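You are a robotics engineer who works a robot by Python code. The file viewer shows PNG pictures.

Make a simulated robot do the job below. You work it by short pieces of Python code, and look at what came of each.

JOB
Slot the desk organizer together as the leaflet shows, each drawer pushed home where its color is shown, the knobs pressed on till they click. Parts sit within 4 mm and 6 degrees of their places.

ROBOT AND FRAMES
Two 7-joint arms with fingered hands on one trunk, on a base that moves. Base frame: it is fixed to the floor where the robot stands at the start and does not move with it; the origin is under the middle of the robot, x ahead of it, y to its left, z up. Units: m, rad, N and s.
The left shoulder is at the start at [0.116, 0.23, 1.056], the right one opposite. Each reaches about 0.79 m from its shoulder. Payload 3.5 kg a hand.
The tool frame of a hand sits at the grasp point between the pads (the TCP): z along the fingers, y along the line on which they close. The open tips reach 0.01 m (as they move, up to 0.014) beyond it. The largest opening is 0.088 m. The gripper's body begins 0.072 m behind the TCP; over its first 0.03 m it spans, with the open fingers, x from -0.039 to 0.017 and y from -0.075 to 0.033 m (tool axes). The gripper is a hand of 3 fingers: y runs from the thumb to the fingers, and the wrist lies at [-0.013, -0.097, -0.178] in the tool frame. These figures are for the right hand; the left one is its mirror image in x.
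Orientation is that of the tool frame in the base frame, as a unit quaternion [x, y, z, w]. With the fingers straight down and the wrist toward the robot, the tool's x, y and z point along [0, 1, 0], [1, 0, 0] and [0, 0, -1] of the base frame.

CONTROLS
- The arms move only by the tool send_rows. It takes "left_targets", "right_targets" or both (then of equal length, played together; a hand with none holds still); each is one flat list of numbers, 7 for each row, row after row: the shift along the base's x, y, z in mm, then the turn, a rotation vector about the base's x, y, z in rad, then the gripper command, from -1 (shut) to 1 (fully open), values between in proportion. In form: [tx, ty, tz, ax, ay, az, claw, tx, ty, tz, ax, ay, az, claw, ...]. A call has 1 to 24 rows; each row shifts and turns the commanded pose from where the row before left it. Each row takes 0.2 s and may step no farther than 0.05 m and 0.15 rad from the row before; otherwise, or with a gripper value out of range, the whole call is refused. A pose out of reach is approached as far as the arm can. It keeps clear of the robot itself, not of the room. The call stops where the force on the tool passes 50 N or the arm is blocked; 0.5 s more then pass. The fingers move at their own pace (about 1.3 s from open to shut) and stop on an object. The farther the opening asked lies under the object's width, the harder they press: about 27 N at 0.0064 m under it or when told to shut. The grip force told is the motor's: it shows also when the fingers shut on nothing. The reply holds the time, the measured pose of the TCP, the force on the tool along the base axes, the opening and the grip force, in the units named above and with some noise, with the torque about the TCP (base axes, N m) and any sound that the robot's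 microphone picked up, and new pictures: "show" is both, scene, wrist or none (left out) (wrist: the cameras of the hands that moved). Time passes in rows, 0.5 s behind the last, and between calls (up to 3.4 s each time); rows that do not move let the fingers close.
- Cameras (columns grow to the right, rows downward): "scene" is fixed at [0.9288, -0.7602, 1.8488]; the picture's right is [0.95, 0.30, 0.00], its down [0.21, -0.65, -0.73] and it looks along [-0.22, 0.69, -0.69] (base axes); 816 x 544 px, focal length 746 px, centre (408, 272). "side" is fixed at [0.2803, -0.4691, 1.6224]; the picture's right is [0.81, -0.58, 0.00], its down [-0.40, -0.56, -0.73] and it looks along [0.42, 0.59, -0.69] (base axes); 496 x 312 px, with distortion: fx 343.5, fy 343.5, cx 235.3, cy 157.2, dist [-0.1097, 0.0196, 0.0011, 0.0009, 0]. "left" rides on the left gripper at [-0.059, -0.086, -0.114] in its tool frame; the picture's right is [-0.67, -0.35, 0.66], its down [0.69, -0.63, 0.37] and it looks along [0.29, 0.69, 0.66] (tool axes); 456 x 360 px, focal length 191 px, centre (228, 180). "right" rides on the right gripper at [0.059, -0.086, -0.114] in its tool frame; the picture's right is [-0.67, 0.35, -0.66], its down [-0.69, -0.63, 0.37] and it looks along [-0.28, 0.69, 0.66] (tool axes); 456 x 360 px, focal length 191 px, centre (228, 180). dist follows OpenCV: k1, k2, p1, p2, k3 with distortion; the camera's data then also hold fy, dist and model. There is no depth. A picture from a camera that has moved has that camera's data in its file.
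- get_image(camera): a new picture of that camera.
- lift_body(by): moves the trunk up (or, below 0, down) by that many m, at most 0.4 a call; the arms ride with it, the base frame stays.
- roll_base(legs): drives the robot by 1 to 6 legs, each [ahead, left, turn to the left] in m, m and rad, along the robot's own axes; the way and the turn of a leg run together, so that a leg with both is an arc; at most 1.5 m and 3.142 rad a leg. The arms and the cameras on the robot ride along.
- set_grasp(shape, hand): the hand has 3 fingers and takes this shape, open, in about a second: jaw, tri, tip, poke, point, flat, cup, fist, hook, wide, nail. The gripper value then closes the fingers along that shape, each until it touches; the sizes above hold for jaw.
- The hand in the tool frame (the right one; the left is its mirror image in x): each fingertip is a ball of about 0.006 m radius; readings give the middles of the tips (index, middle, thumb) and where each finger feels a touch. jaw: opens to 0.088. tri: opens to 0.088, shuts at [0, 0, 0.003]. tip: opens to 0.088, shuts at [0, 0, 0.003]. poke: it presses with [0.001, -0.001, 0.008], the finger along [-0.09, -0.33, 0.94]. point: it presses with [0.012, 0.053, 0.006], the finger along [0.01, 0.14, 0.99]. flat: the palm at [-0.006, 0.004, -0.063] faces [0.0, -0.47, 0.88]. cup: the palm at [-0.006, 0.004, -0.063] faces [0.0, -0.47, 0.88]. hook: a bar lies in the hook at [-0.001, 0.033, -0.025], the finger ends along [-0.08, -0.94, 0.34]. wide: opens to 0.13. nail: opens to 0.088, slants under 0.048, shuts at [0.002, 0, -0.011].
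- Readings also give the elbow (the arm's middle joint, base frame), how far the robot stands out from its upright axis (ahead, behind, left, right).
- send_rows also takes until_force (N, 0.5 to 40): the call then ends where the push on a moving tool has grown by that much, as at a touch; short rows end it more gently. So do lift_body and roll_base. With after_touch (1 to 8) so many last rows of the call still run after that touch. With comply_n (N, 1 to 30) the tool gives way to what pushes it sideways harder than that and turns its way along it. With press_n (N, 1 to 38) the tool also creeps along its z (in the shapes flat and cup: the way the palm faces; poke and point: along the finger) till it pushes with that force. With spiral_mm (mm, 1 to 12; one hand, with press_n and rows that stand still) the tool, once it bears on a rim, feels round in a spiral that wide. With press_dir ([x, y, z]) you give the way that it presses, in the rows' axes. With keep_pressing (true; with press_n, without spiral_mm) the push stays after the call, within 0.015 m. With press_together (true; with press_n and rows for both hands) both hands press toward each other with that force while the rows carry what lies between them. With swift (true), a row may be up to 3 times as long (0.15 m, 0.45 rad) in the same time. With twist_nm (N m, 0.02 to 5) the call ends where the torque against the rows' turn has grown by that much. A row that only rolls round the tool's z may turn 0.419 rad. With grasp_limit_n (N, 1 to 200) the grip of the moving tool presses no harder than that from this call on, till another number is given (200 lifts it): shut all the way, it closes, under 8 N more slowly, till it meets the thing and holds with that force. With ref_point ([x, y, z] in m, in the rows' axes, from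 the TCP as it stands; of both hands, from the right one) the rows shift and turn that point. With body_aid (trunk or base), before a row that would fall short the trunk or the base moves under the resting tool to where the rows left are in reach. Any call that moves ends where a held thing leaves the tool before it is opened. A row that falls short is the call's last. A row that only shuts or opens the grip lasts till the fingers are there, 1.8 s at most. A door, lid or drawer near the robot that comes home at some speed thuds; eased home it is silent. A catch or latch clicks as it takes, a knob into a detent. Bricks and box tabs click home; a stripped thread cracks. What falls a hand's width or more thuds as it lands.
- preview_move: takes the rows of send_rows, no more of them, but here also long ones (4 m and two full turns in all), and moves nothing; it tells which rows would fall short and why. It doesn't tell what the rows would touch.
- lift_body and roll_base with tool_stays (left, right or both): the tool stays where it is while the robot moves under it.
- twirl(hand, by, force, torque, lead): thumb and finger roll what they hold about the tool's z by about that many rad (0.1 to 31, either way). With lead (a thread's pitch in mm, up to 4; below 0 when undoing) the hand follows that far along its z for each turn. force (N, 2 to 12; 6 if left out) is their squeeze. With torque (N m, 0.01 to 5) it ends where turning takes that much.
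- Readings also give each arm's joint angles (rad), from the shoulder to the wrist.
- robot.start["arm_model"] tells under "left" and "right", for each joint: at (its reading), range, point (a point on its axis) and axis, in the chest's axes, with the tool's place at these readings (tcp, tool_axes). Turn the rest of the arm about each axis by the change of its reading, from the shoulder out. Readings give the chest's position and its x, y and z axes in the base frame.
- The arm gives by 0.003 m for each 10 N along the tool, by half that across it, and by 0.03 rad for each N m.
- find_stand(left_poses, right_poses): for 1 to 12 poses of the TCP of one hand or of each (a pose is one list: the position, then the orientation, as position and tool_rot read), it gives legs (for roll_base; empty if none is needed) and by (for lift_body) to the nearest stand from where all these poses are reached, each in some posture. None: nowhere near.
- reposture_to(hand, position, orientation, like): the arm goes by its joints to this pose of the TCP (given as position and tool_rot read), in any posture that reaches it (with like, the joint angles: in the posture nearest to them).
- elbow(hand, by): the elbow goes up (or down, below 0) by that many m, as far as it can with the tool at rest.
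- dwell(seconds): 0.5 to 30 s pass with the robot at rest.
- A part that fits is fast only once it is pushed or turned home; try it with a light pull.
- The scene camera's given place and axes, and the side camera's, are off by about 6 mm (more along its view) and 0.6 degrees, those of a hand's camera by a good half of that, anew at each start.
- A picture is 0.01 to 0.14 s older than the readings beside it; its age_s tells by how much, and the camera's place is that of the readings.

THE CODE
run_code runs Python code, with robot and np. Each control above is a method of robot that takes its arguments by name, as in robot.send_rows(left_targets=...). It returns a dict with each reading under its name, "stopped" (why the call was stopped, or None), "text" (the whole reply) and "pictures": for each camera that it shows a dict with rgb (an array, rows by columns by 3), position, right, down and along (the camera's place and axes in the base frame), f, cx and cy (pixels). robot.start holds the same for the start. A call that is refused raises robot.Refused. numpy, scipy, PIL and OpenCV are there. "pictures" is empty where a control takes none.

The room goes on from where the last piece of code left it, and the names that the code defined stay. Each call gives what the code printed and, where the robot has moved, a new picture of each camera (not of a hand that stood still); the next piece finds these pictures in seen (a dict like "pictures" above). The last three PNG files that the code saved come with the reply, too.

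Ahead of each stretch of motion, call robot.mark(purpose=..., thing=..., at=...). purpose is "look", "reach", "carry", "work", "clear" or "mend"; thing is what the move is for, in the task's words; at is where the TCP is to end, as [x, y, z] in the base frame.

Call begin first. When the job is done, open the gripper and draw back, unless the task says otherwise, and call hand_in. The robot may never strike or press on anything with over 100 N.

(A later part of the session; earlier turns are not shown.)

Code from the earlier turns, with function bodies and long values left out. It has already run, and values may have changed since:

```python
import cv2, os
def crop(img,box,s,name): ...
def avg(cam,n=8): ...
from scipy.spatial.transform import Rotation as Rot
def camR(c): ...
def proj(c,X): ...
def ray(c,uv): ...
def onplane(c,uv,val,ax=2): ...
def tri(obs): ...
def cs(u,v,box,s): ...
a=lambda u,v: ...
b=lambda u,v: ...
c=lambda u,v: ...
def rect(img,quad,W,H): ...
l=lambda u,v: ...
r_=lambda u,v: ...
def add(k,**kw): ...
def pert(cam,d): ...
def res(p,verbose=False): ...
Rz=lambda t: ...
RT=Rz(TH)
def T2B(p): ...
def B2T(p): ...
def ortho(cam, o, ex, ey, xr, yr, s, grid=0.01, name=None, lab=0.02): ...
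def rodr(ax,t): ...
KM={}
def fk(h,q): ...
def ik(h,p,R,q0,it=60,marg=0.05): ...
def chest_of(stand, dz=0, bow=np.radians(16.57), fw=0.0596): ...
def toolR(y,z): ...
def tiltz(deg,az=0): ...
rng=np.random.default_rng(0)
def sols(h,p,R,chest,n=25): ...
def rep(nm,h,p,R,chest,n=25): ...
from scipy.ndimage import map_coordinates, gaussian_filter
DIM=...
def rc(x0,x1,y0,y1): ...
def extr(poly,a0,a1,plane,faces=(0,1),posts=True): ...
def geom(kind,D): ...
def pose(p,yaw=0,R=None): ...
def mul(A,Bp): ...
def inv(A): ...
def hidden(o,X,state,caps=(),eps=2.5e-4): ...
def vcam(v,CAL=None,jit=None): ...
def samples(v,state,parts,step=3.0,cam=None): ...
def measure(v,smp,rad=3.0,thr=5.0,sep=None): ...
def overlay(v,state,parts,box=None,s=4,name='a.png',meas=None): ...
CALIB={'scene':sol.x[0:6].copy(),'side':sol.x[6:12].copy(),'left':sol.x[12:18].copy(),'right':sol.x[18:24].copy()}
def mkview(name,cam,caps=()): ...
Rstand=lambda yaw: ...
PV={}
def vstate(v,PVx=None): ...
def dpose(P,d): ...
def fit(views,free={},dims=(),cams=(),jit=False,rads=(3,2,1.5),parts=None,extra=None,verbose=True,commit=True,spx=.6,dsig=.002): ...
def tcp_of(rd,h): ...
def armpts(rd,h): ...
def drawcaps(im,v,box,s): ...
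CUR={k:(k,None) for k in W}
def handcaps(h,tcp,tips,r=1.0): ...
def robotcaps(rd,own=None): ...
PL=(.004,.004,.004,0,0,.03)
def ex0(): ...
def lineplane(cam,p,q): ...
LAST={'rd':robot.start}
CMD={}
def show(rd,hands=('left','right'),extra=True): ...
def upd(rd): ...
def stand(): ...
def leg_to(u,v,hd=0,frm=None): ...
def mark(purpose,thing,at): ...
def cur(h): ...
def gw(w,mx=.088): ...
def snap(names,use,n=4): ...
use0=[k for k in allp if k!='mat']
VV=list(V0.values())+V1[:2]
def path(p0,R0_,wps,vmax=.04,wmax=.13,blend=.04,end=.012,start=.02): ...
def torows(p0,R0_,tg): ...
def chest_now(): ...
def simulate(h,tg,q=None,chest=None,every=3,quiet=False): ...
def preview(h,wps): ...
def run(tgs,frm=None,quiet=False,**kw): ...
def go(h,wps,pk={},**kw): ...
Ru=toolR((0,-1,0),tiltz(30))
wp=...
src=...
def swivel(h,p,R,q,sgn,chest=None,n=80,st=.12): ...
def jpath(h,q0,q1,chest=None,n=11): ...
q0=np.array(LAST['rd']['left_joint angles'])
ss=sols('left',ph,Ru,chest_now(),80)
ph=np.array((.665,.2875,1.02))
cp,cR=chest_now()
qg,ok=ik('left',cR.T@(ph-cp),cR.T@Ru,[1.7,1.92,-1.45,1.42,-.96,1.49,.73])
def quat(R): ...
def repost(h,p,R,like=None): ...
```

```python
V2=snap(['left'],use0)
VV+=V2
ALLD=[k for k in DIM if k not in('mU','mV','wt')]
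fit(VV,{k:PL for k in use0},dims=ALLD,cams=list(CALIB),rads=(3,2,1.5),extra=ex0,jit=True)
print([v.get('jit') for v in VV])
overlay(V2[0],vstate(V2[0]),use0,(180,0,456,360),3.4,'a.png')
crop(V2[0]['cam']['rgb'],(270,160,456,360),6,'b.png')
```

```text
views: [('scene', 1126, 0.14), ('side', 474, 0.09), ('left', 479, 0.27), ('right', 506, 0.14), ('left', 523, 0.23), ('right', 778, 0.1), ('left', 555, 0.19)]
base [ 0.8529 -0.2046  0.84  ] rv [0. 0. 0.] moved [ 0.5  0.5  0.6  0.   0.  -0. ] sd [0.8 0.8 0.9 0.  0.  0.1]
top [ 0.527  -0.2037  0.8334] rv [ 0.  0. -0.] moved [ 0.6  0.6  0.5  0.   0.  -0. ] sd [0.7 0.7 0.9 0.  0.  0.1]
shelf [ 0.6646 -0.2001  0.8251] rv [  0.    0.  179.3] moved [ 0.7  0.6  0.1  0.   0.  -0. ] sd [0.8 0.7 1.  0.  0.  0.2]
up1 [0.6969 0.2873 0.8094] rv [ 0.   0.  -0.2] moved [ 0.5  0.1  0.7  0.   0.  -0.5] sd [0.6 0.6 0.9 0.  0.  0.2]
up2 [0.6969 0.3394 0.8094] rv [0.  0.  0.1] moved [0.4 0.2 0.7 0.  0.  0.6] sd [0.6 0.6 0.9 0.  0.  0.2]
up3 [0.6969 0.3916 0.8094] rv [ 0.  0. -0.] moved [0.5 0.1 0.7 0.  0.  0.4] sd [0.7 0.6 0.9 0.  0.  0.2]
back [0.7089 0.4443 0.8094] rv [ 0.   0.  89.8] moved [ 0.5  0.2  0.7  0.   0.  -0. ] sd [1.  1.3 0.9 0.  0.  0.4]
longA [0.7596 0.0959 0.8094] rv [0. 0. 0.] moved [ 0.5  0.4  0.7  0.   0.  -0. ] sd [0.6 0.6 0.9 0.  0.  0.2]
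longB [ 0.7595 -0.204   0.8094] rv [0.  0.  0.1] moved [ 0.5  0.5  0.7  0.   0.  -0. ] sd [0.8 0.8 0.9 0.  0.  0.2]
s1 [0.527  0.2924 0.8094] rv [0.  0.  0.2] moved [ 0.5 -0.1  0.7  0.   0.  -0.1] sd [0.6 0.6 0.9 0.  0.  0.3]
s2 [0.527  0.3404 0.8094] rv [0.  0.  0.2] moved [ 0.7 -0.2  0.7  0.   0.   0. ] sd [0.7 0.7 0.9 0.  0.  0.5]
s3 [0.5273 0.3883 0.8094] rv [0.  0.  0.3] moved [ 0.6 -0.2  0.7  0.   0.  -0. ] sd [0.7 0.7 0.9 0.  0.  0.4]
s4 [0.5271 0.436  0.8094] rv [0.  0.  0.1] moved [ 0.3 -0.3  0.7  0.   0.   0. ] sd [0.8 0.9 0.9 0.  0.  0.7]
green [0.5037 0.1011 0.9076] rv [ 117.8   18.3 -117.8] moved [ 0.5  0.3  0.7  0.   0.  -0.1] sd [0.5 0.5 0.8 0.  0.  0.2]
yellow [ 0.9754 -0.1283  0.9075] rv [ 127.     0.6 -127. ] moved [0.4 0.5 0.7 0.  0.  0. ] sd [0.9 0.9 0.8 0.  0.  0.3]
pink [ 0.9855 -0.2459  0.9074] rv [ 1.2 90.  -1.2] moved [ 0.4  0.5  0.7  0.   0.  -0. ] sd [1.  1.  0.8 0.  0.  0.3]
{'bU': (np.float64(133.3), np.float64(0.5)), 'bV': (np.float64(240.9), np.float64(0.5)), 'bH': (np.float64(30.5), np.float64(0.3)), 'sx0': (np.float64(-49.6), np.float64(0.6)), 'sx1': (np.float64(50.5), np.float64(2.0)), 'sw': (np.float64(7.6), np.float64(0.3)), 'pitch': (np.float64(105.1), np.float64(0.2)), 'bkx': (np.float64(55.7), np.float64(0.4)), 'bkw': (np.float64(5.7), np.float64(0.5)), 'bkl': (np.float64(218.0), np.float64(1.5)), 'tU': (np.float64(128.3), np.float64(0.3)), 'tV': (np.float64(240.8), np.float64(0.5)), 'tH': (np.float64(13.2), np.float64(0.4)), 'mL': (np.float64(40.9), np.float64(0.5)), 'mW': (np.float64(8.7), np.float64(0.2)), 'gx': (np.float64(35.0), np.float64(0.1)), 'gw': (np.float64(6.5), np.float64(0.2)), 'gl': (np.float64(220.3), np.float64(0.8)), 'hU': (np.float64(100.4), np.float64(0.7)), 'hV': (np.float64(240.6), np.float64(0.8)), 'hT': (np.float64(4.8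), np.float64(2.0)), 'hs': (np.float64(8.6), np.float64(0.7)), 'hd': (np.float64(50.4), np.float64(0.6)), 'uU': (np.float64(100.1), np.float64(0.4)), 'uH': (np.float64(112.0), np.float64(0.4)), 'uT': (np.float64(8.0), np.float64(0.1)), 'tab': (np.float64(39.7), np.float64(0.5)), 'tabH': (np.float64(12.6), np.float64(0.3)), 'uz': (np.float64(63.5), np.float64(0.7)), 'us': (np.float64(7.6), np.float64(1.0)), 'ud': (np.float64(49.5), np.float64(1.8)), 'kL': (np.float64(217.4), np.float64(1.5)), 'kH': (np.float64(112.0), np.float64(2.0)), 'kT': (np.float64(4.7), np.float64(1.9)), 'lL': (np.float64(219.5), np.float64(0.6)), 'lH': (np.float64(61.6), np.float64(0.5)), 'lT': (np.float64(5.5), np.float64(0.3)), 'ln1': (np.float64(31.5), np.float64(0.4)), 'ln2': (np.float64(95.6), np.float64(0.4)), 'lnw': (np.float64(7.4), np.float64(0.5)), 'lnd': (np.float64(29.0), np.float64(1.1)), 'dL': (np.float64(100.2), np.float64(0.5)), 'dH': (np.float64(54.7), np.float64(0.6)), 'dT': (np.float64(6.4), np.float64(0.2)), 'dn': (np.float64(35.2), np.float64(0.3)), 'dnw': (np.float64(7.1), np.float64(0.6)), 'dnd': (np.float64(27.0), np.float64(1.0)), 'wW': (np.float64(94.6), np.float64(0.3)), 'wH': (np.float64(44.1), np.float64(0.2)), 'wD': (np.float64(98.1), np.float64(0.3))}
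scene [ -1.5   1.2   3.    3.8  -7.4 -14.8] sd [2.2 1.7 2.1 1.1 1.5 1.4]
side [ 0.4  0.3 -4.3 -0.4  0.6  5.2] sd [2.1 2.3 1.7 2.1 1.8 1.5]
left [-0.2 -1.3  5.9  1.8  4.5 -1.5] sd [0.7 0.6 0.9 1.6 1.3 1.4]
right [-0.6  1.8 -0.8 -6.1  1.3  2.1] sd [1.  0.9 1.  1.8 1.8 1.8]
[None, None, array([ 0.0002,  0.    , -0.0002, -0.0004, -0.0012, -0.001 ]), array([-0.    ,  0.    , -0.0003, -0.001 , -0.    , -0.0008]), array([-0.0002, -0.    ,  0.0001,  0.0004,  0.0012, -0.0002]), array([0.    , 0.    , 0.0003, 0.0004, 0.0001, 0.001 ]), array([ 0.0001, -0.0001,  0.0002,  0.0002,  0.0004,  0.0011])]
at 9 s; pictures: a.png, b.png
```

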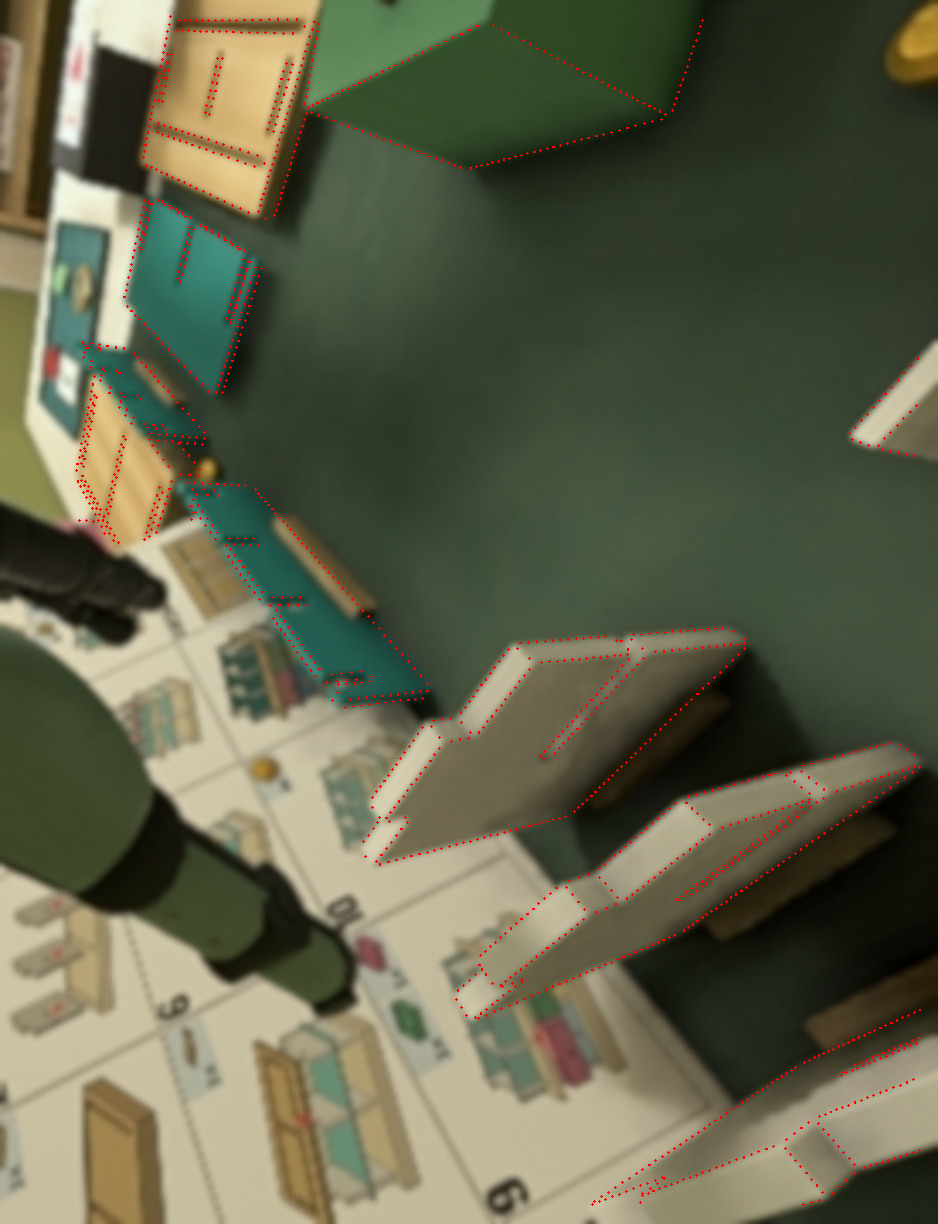

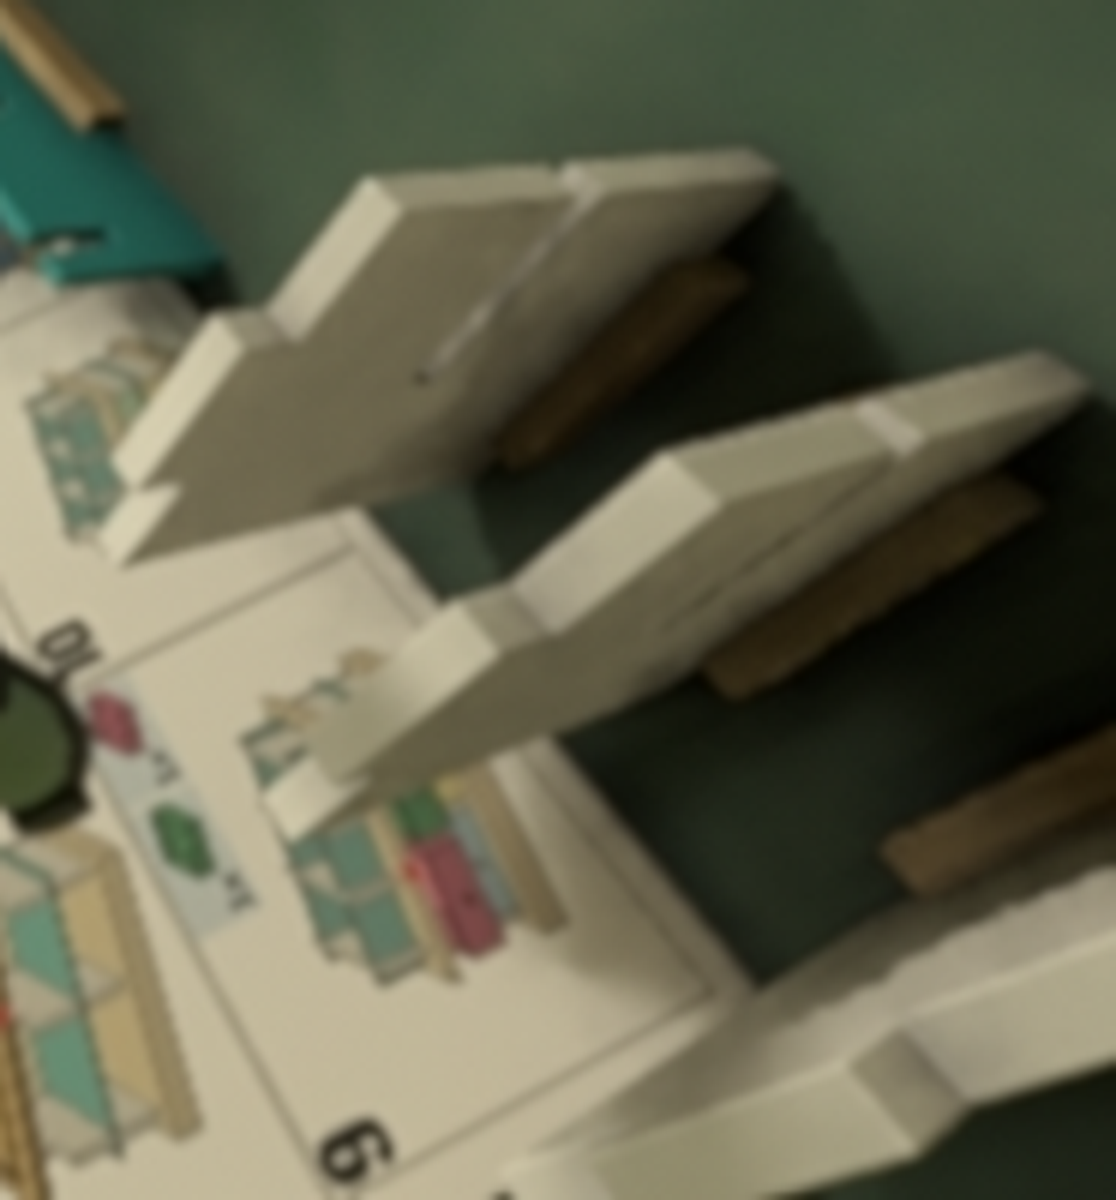

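```python
pg=PV['up1'][0]+[0,0,.095]; g=gw(.034)
tg=path(*cur('left'),[(pg+[-.010,0,.05],Ru,g),(pg,Ru,g)],vmax=.025,start=.012,end=.008)
print(len(tg))
rd=run({'left':tg})
```

```text
7
left p [0.6962 0.2851 0.9071] y [-0.001 -1.     0.001] z [ 0.499 -0.001 -0.867] F [ 0.2 -0.2  0.6] M [-0.01  0.02  0.01] w 0.0331 gf 0.1
   q [ 1.36  1.84 -1.29  1.42 -0.82  1.29  0.66] el [0.336 0.324 1.114] tips [[-0.0051, 0.0212, 0.0043], [0.0091, 0.0233, 0.003], [0.0002, -0.0236, 0.0019]]
  > left joints allow a turn about the tool's z of: [3.491, -1.222]
   err mm [-0.7 -2.2  2.7] deg [-0.05  0.06 -0.05]
at 12 s; pictures: scene, left, side
```

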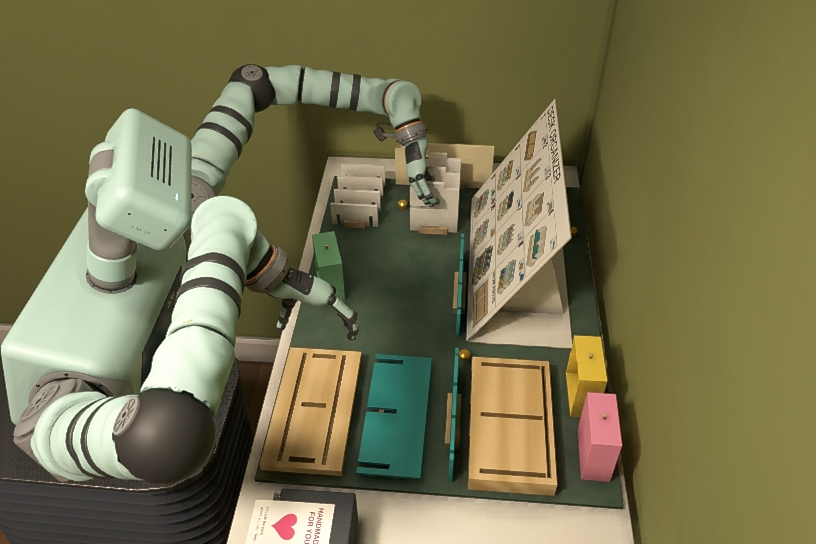

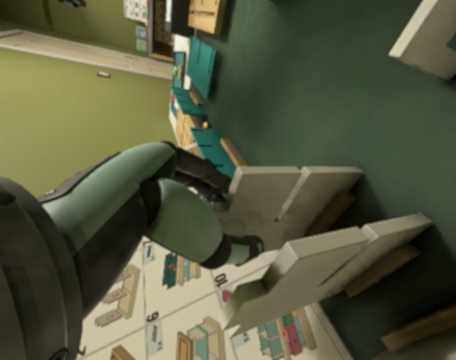

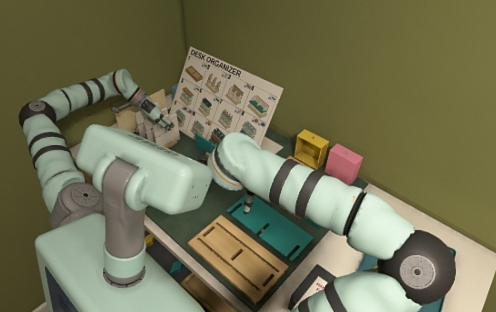

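```python
V3=snap(['left'],use0); VV+=V3
fit(VV,{k:PL for k in use0},dims=['uU','uH','uT','tab','tabH','uz','us','ud','dT','dL'],cams=list(CALIB),rads=(2.5,1.5),extra=ex0,jit=True,verbose=False)
print([v.get('jit') for v in VV][-2:]); print(CALIB); print(PV['up1'][0],PV['base'][0],{k:round(DIM[k]*1e3,1) for k in ['uU','uH','uT','tab','tabH','uz','us','ud','dT','dL']})
overlay(V3[0],vstate(V3[0]),use0,(180,100,456,360),4,'a.png')
print(rd['text'])
```

```text
[array([0.0003, 0.0001, 0.0003, 0.0009, 0.    , 0.0009]), array([-0.0003, -0.0002, -0.0002, -0.0008,  0.0006,  0.0006])]
{'scene': array([-0.0011,  0.0007,  0.0027,  0.004 , -0.0073, -0.0147]), 'side': array([ 0.0005, -0.0001, -0.0045, -0.0005,  0.0006,  0.0054]), 'left': array([-0.0007, -0.0015,  0.0056,  0.002 ,  0.0047, -0.0011]), 'right': array([-0.0004,  0.0015, -0.0009, -0.0063,  0.0012,  0.002 ])}
[0.6975 0.2874 0.8097] [ 0.8533 -0.2045  0.8404] {'uU': np.float64(100.3), 'uH': np.float64(111.6), 'uT': np.float64(8.0), 'tab': np.float64(40.2), 'tabH': np.float64(13.1), 'uz': np.float64(62.4), 'us': np.float64(7.9), 'ud': np.float64(47.8), 'dT': np.float64(6.4), 'dL': np.float64(99.9)}
time_s: 11.5
left_position: [0.6232, 0.4214, 0.9071]
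left_tool_rot: [0.961, 0.099, 0.257, -0.026]
left_ft_force: [0.2, -0.2, 0.6]
left_ft_torque: [-0.01, 0.02, 0.01]
left_grip_width: 0.0331
left_gripper_force: 0.1
left_shape: jaw
left_fingertips: [[-0.0051, 0.0212, 0.0043], [0.0091, 0.0233, 0.003], [0.0002, -0.0236, 0.0019]]
left_joint angles: [1.363, 1.84, -1.29, 1.422, -0.82, 1.288, 0.661]
left_elbow: [0.2629, 0.3861, 1.1143]
right_position: [0.5985, -0.1249, 1.0736]
right_tool_rot: [0.63, 0.776, -0.002, 0.001]
right_ft_force: [-0.2, 0.8, -0.5]
right_ft_torque: [0.02, 0.05, -0.02]
right_grip_width: 0.0875
right_gripper_force: 0.1
right_shape: jaw
right_fingertips: [[0.005, 0.0494, 0.0014], [-0.0087, 0.0498, 0.0022], [0.0002, -0.0497, 0.001]]
right_joint angles: [2.464, 1.045, -1.286, 2.201, -2.091, 1.976, -2.084]
right_elbow: [0.5793, -0.4372, 1.2462]
left joints allow a turn about the tool's z of: [3.491, -1.222]
trunk travel left (down, up): [-0.125, 0.33]
robot x, y, heading: [0.1966, -0.1608, 0.207]
stands out: [0.556, 0.264, 0.634, 0.406]
chest position: [0.2527, -0.1477, 1.0388]
chest axes: [[0.9385, 0.1966, -0.2837], [-0.2055, 0.9787, -0.0014], [0.2773, 0.0596, 0.9589]]
at 12 s; pictures: a.png
```

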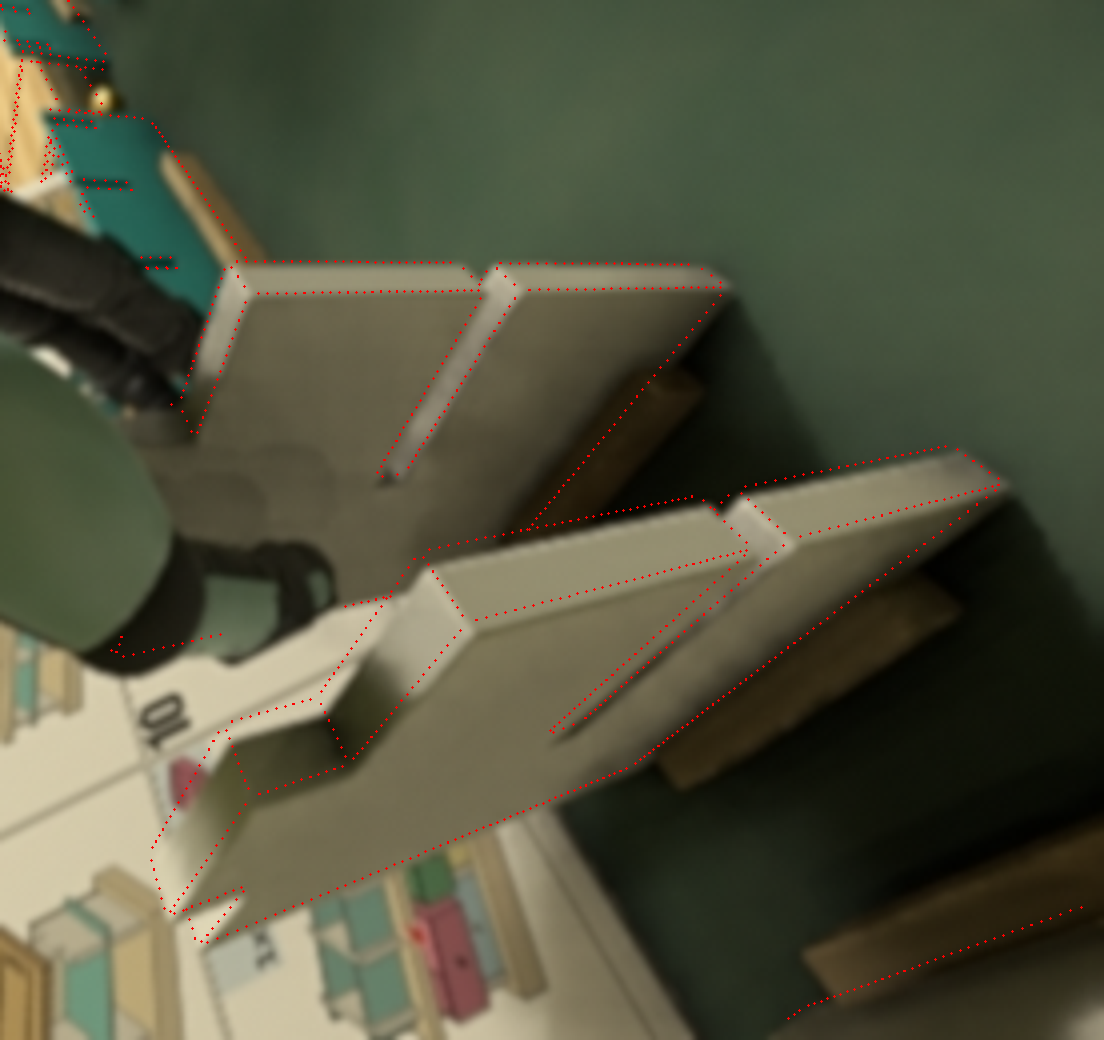

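```python
DIM.update(uT=.0065,ud=.05)
fit(V2+V3,{k:(.002,.002,.001,0,0,.01) for k in('up1','up2','up3')},dims=['uU','uH','uT','tab','tabH','uz','us','ud'],rads=(3,2,1.5),parts=['up1','up2','up3'],jit=True)
overlay(V3[0],vstate(V3[0]),use0,(180,100,456,360),4,'a.png')
```

```text
views: [('left', 323, 0.25), ('left', 448, 0.28)]
up1 [0.697  0.2881 0.8094] rv [ 0.   0.  -0.3] moved [-0.5  0.7 -0.2  0.   0.  -0. ] sd [0.5 0.4 0.6 0.  0.  0.2]
up2 [0.697  0.3402 0.8091] rv [0.  0.  0.1] moved [ 0.1  0.7 -0.9  0.   0.  -0. ] sd [0.5 0.3 0.6 0.  0.  0.1]
up3 [0.697  0.3925 0.8095] rv [ 0.   0.  -0.3] moved [-0.2  0.5 -0.3  0.   0.  -0.4] sd [0.8 0.3 0.9 0.  0.  0.2]
{'uU': (np.float64(100.3), np.float64(0.5)), 'uH': (np.float64(112.5), np.float64(0.4)), 'uT': (np.float64(7.7), np.float64(0.1)), 'tab': (np.float64(40.2), np.float64(0.4)), 'tabH': (np.float64(13.0), np.float64(0.2)), 'uz': (np.float64(63.1), np.float64(0.4)), 'us': (np.float64(7.3), np.float64(0.3)), 'ud': (np.float64(48.3), np.float64(1.3))}
at 12 s; pictures: a.png
```

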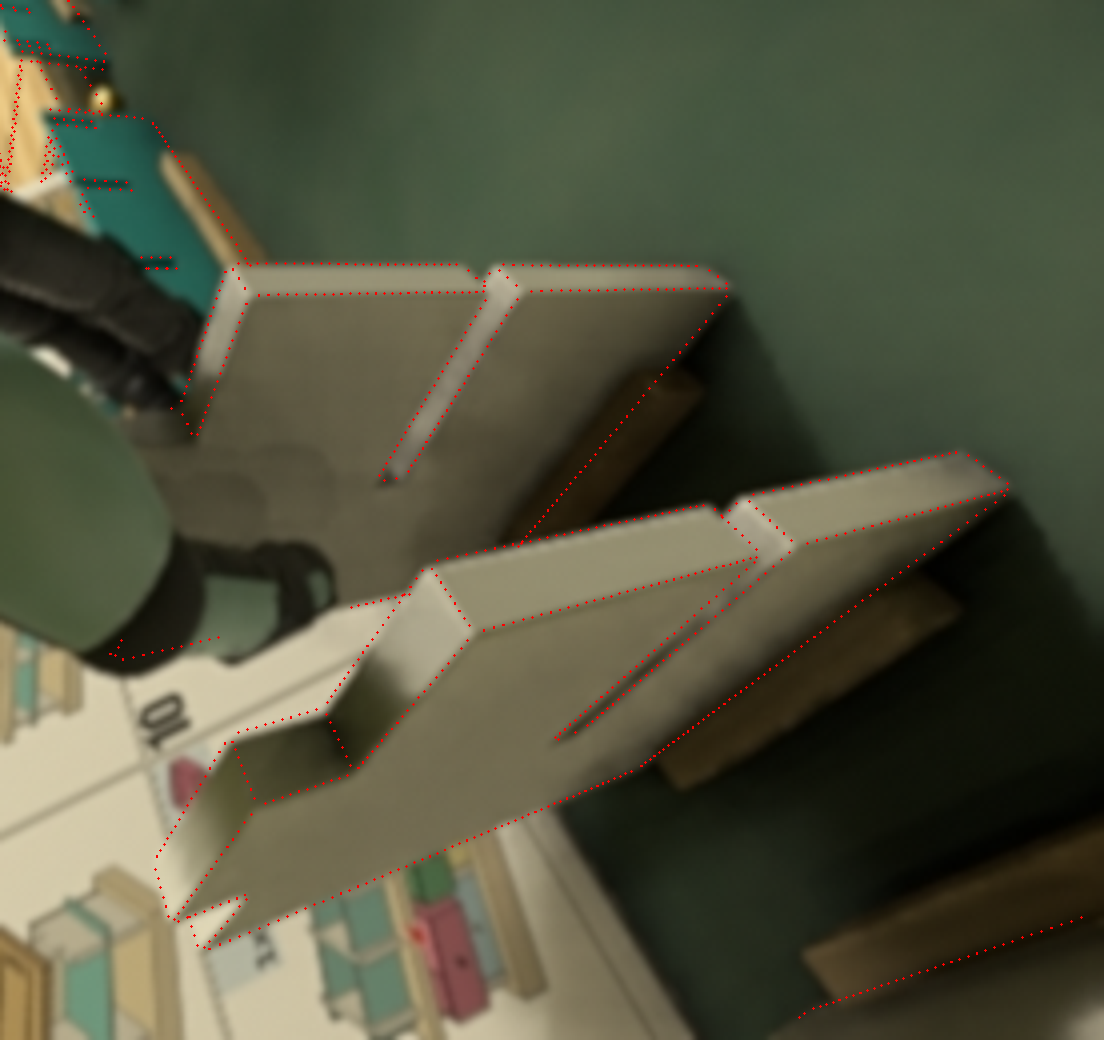

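```python
DIM.update(uT=.0078,ud=.05)
pg=np.array([.697,.2875,.905])
rd=run({'left':[(pg,Ru,gw(.016)),(pg,Ru,gw(.016)),(pg,Ru,-1),(pg,Ru,-1)]})
```

```text
left p [0.6965 0.2875 0.9045] y [-0.003 -1.     0.   ] z [ 0.499 -0.002 -0.867] F [ 1.3  0.7 -0.3] M [-0.03 -0.   -0.02] w 0.005 gf 27.1
   q [ 1.36  1.84 -1.29  1.41 -0.82  1.29  0.65] el [0.335 0.325 1.111] tips [[-0.0048, 0.0061, 0.0034], [0.0085, 0.0055, 0.0033], [0.0008, -0.0102, 0.0026]]
  > left_mean force: [0.09, -0.29, 0.1]
  > left_touch: [[-0.0052, 0.0026, 0.003], [0.0095, 0.0021, 0.0034], [0.0003, -0.0056, 0.0021]]
  > right_mean force: [-0.02, 0.07, 0.06]
  > left joints allow a turn about the tool's z of: [3.491, -1.222]
   err mm [-0.5 -0.  -0.5] deg [-0.02  0.06 -0.16]
at 13 s; pictures: scene, left, side
```

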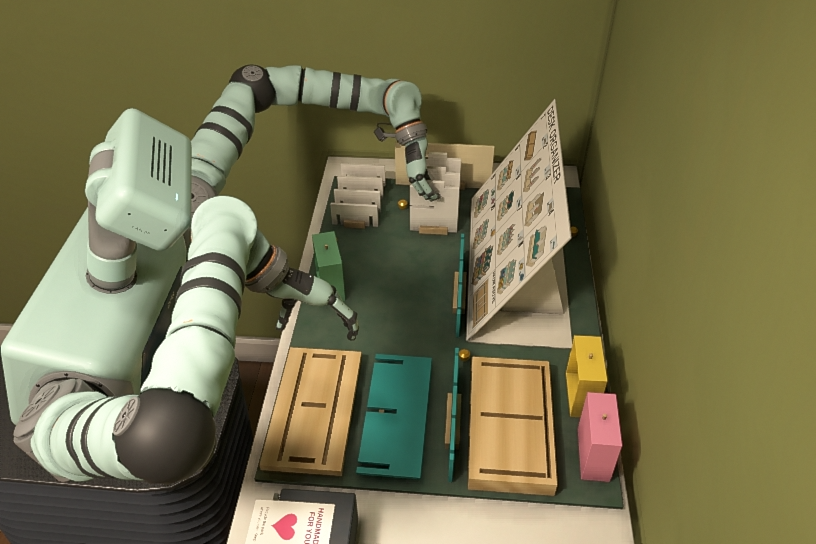

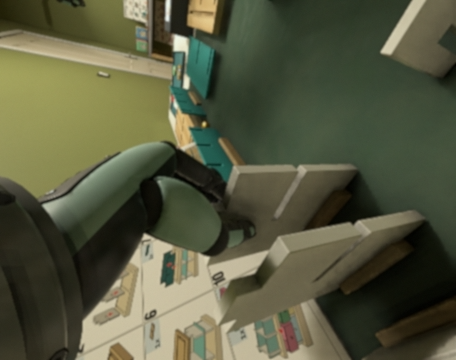

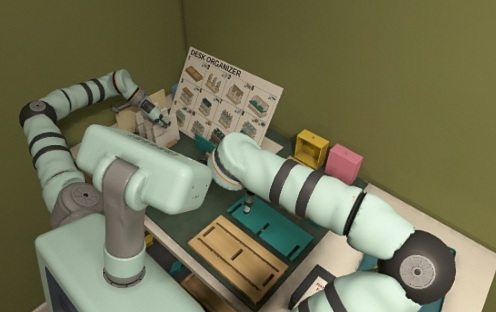

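```python
def attach(nm,h):
    key=nm+'#%d'%len(PV); P=PV[CUR[nm][0]] if CUR[nm][1] is None else mul(cur(CUR[nm][1]),PV[CUR[nm][0]])
    PV[key]=mul(inv(cur(h)),P); CUR[nm]=(key,h)
def wpose(nm): return PV[CUR[nm][0]] if CUR[nm][1] is None else mul(cur(CUR[nm][1]),PV[CUR[nm][0]])
def detach(nm,P=None):
    key=nm+'#%d'%len(PV); PV[key]=wpose(nm) if P is None else P; CUR[nm]=(key,None)
def rekey(nm):
    key=nm+'#%d'%len(PV); PV[key]=PV[CUR[nm][0]]; CUR[nm]=(key,CUR[nm][1]); return key
def tcp_for(nm,P): return mul(P,inv(PV[CUR[nm][0]]))
attach('up1','left')
pt=np.array([.8535,-.308,.8404+.095+.014])
wp=[(pg+[0,0,.045],Ru,-1),(pg+[0,-.05,.085],Ru,-1),((.715,-.04,.995),Ru,-1),((.845,-.29,.99),Ru,-1),(pt,Ru,-1)]
preview('left',wp)
mark('carry','upright',pt-[0,0,.027])
rd=go('left',wp,dict(start=.008,blend=.025))
```

```text
every row is in reach
left fingertips at the last pose, as now bent (base frame): [[0.897, -0.132, 0.943], [0.909, -0.131, 0.951], [0.897, -0.117, 0.947]]
left p [ 0.8543 -0.31    0.9495] y [ 0.001 -1.    -0.004] z [ 0.503  0.004 -0.864] F [-0.   0.4 -0.9] M [ 0.01 -0.    0.  ] w 0.0019 gf 26.9
   q [ 1.97  0.38 -1.25  0.88 -1.73  1.01  2.03] el [ 0.575 -0.003  1.082] tips [[-0.0053, 0.0035, 0.003], [0.0095, 0.0053, 0.0024], [0.0008, -0.0102, 0.0026]]
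  > left_touch: [[-0.0056, 0.0014, 0.0025], [0.0093, 0.0005, 0.0024], [0.0, -0.0069, 0.0021]]
  > left joints allow a turn about the tool's z of: [0.175, -0.349]
   err mm [ 0.8 -2.   0.1] deg [ 0.25 -0.22  0.05]
at 18 s; pictures: scene, left, side
```

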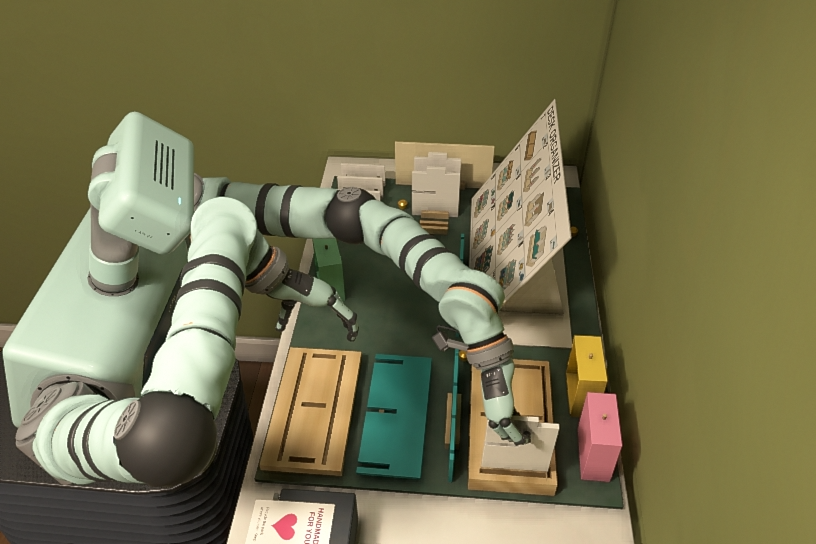

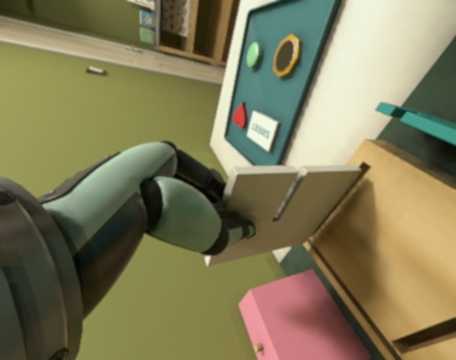

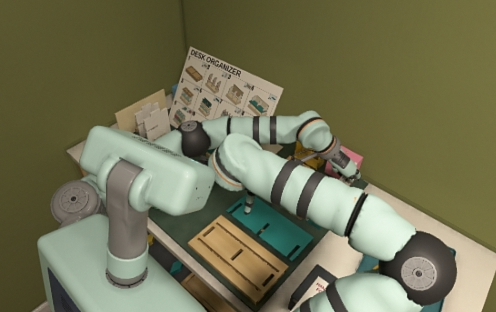

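```python
def rel(nm,ref='base',off=(0,0,0)):
    P=mul(inv(wpose(ref)),wpose(nm)); print(nm,'in',ref,'mm',((P[0]-np.array(off))*1e3).round(2),'deg',np.degrees(Rot.from_matrix(P[1]).as_rotvec()).round(2)); return P
HELD=(.003,.003,.003,.04,.04,.04)
V4=snap(['left','scene','right'],['up1','base','pink','yellow','longB','shelf','top'],n=6)
fit(V4,{CUR['up1'][0]:HELD},rads=(4,2.5,1.5),jit=True)
rel('up1',off=(0,-.105,0))
overlay(V4[0],vstate(V4[0]),V4[0]['use'],(190,90,456,360),4,'a.png'); overlay(V4[1],vstate(V4[1]),V4[1]['use'],(440,370,600,510),7,'b.png'); overlay(V4[2],vstate(V4[2]),['up1','base'],name='c.png')
```

```text
views: [('left', 457, 0.39), ('scene', 857, 0.15), ('right', 637, 0.07)]
up1#18 [-0.0455 -0.0034  0.0816] rv [-172.3    0.1  -46.7] moved [ 1.4 -2.7 -1.1  1.4 -0.4  0.2] sd [0.3 0.4 0.3 0.2 0.2 0.2]
up1 in base mm [ 2.67  3.29 15.73] deg [1.62 0.12 0.44]
at 18 s; pictures: a.png, b.png, c.png
```

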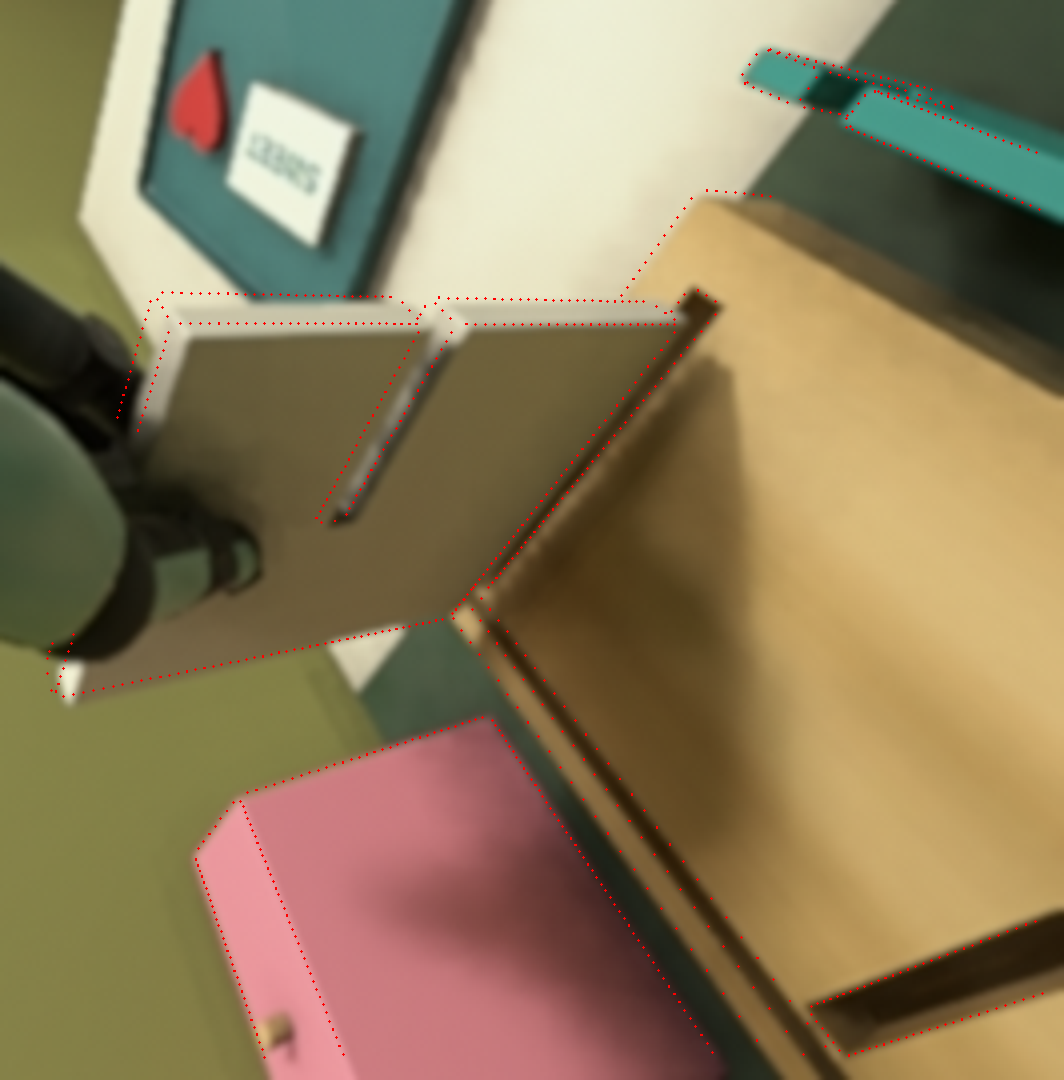

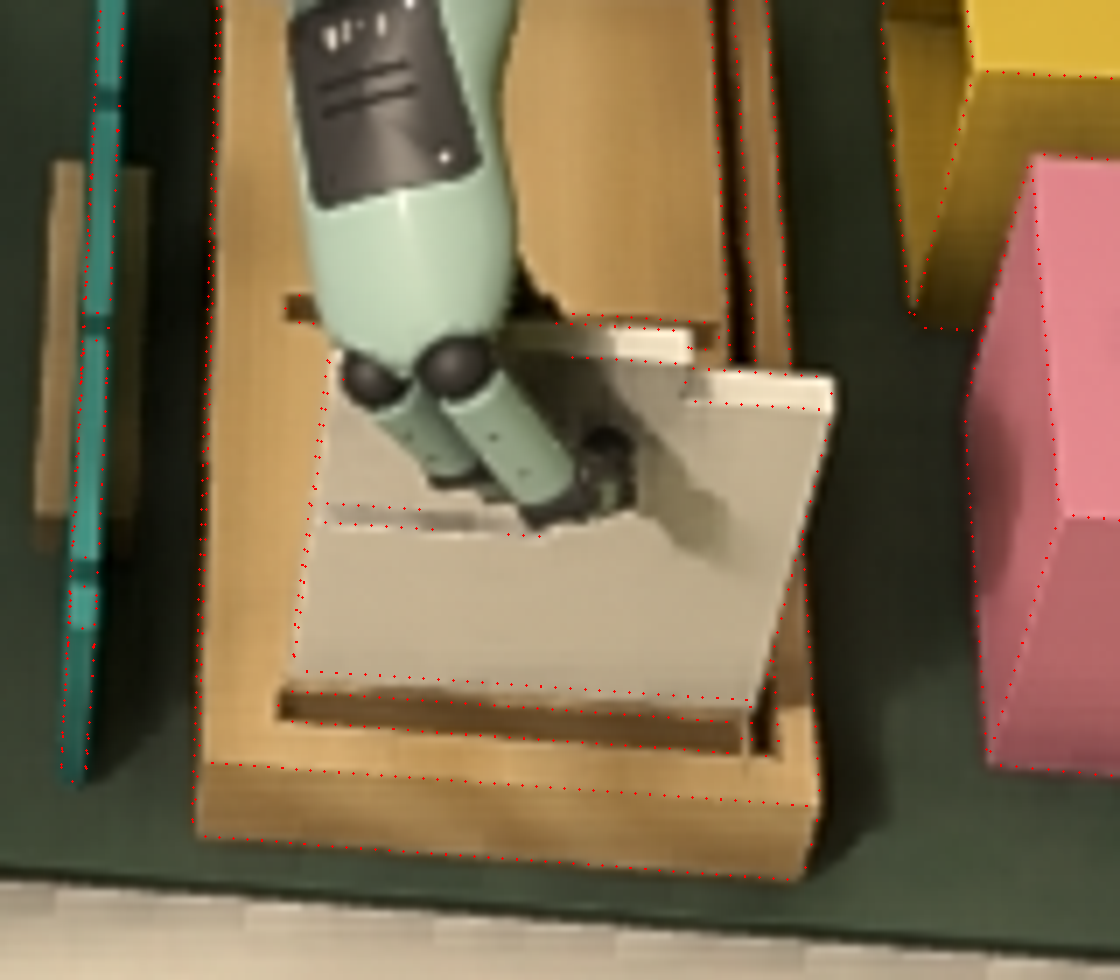

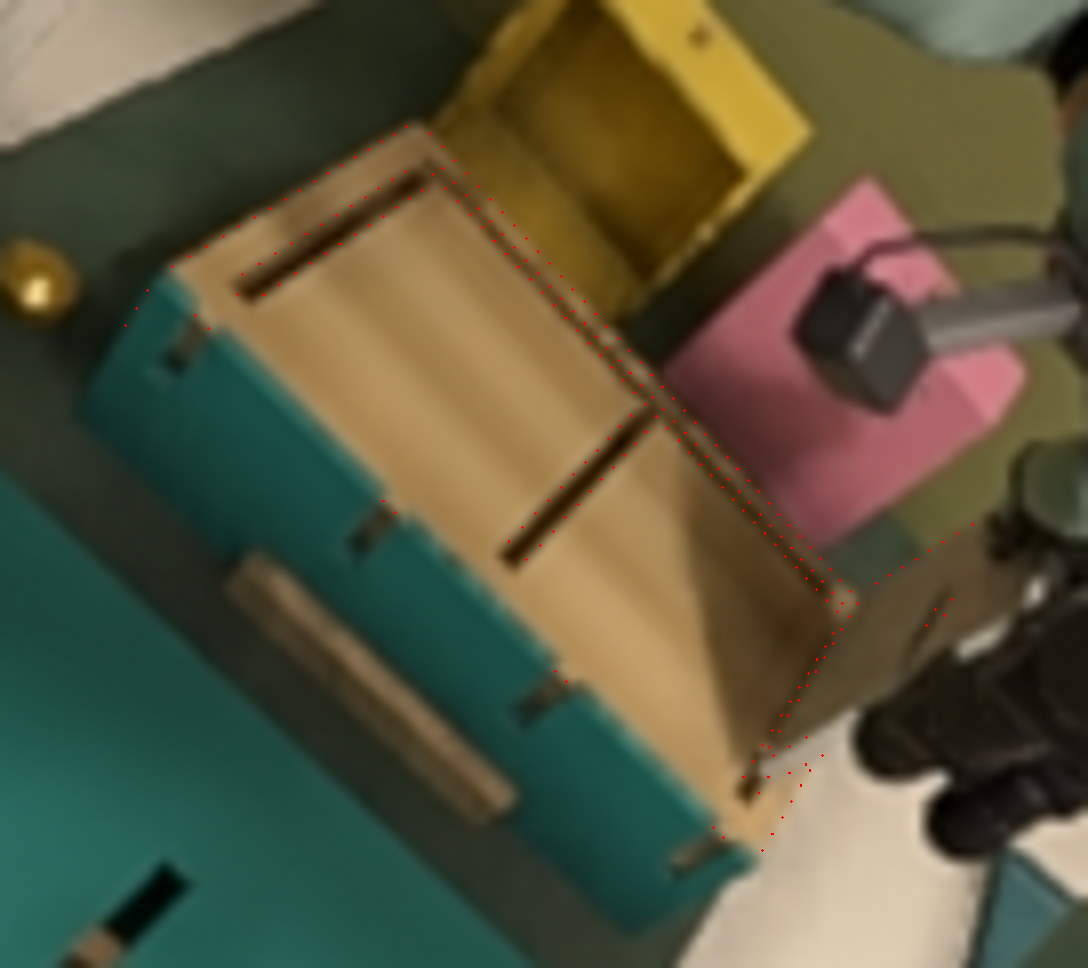

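```python
src=r'''
def gradimg(v,sg):
    k='g%.1f'%sg
    if k not in v:
        f=gaussian_filter(v['f'],(sg,sg,0)); gy,gx=np.gradient(f,axis=(0,1)); v[k]=np.stack([(gx*gx).sum(2),(gx*gy).sum(2),(gy*gy).sum(2)],-1).astype(np.float32)
    return v[k]
def search(views,nm,sig,pivot=None,n=1500,rounds=6,verbose=True):
    """random search on the oriented gradient under the projected edges"""
    key=views[0]['objs'][nm][1]; P0=PV[key]; sig=np.array(sig,float); data=[]
    for v in views:
        st=vstate(v); sm=samples(v,st,[nm],step=3)
        if not sm: continue
        E=geom(st[nm][0],DIM)[0]; X=np.array([E[s[1],0]+(E[s[1],1]-E[s[1],0])*s[2] for s in sm]); tg=np.array([s[4] for s in sm])
        data.append((v,vcam(v),X,np.c_[-tg[:,1],tg[:,0]],v['objs'][nm][2]))
    pv=np.zeros(3) if pivot is None else np.array(pivot,float); c0=P0[0]+P0[1]@pv
    def mk(d):
        dR=Rot.from_rotvec(d[3:]).as_matrix(); return (c0+d[:3]+dR@(P0[0]-c0),dR@P0[1])
    def score(Ds,sg):
        Ps=[mk(d) for d in Ds]; pp=np.array([p[0] for p in Ps]); RR=np.array([p[1] for p in Ps]); tot=np.zeros(len(Ds))
        for v,cam,X,nr,fr in data:
            Y=np.einsum('nij,kj->nki',RR,X)+pp[:,None]
            if fr is not None: Y=Y@fr[1].T+fr[0]
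            uv=(proj(cam,T2B(Y.reshape(-1,3)))-.5).astype(np.float32).reshape(len(Ds),-1,2)
            T=cv2.remap(gradimg(v,sg),uv[...,0],uv[...,1],cv2.INTER_LINEAR)
            gn=T[...,0]*nr[:,0]**2+2*T[...,1]*nr[:,0]*nr[:,1]+T[...,2]*nr[:,1]**2; gt=T[...,0]+T[...,2]-gn
            tot+=np.log1p(np.sqrt(np.maximum(gn-gt,0))/6).sum(1)
        return tot
    act=sig>0; pri=lambda Ds:0.5*((Ds[:,act]/sig[act])**2).sum(1)
    Ds=np.r_[np.zeros((1,6)),rng.normal(size=(n*2,6))*sig]; s0=score(Ds[:1],.6)[0]
    for r in range(rounds):
        sc=score(Ds,1.0 if r<2 else .6)-pri(Ds); o=np.argsort(-sc)[:40]; el=Ds[o]; best=sc[o[0]]
        Ds=np.r_[el,el[rng.integers(0,40,n)]+rng.normal(size=(n,6))*sig*.45*.6**r]
    PV[key]=mk(el[0])
    if verbose: print('search',nm,'%.1f -> %.1f'%(s0,best),(el[0]*np.r_[[1e3]*3,[57.3]*3]).round(1))
'''
open('lib6.py','w').write(src); exec(src)
search(V4[:2],'up1',(.003,.003,.003,.04,.04,.04),pivot=(0,0,.095))
fit(V4,{CUR['up1'][0]:HELD,'base':(.001,.001,.001,0,0,.003)},dims=['sx0','sx1','sw','bkx','bkw','bU'],rads=(2,1.5),jit=True)
rel('up1',off=(0,-.105,0))
overlay(V4[0],vstate(V4[0]),V4[0]['use'],(190,90,456,360),4,'a.png'); overlay(V4[1],vstate(V4[1]),V4[1]['use'],(440,370,600,510),7,'b.png')
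```

```text
search up1 365.4 -> 473.6 [-1.  -1.8  2.1 -1.3 -0.6 -0.4]
views: [('left', 510, 0.2), ('scene', 844, 0.14), ('right', 639, 0.08)]
up1#18 [-0.0473 -0.0032  0.0835] rv [-173.2    0.2  -48. ] moved [ 0.1 -0.2  0.2  0.2 -0.1  0. ] sd [0.2 0.2 0.2 0.1 0.2 0.2]
base [ 0.854  -0.2044  0.8403] rv [ 0.  0. -0.] moved [ 0.7  0.1 -0.   0.   0.  -0. ] sd [0.2 0.1 0.2 0.  0.  0.1]
{'sx0': (np.float64(-50.2), np.float64(0.4)), 'sx1': (np.float64(49.7), np.float64(0.5)), 'sw': (np.float64(8.0), np.float64(0.1)), 'bkx': (np.float64(55.3), np.float64(0.3)), 'bkw': (np.float64(5.6), np.float64(0.4)), 'bU': (np.float64(132.5), np.float64(0.4))}
up1 in base mm [ 1.48  3.   13.26] deg [0.48 0.79 0.26]
at 18 s; pictures: a.png, b.png
```

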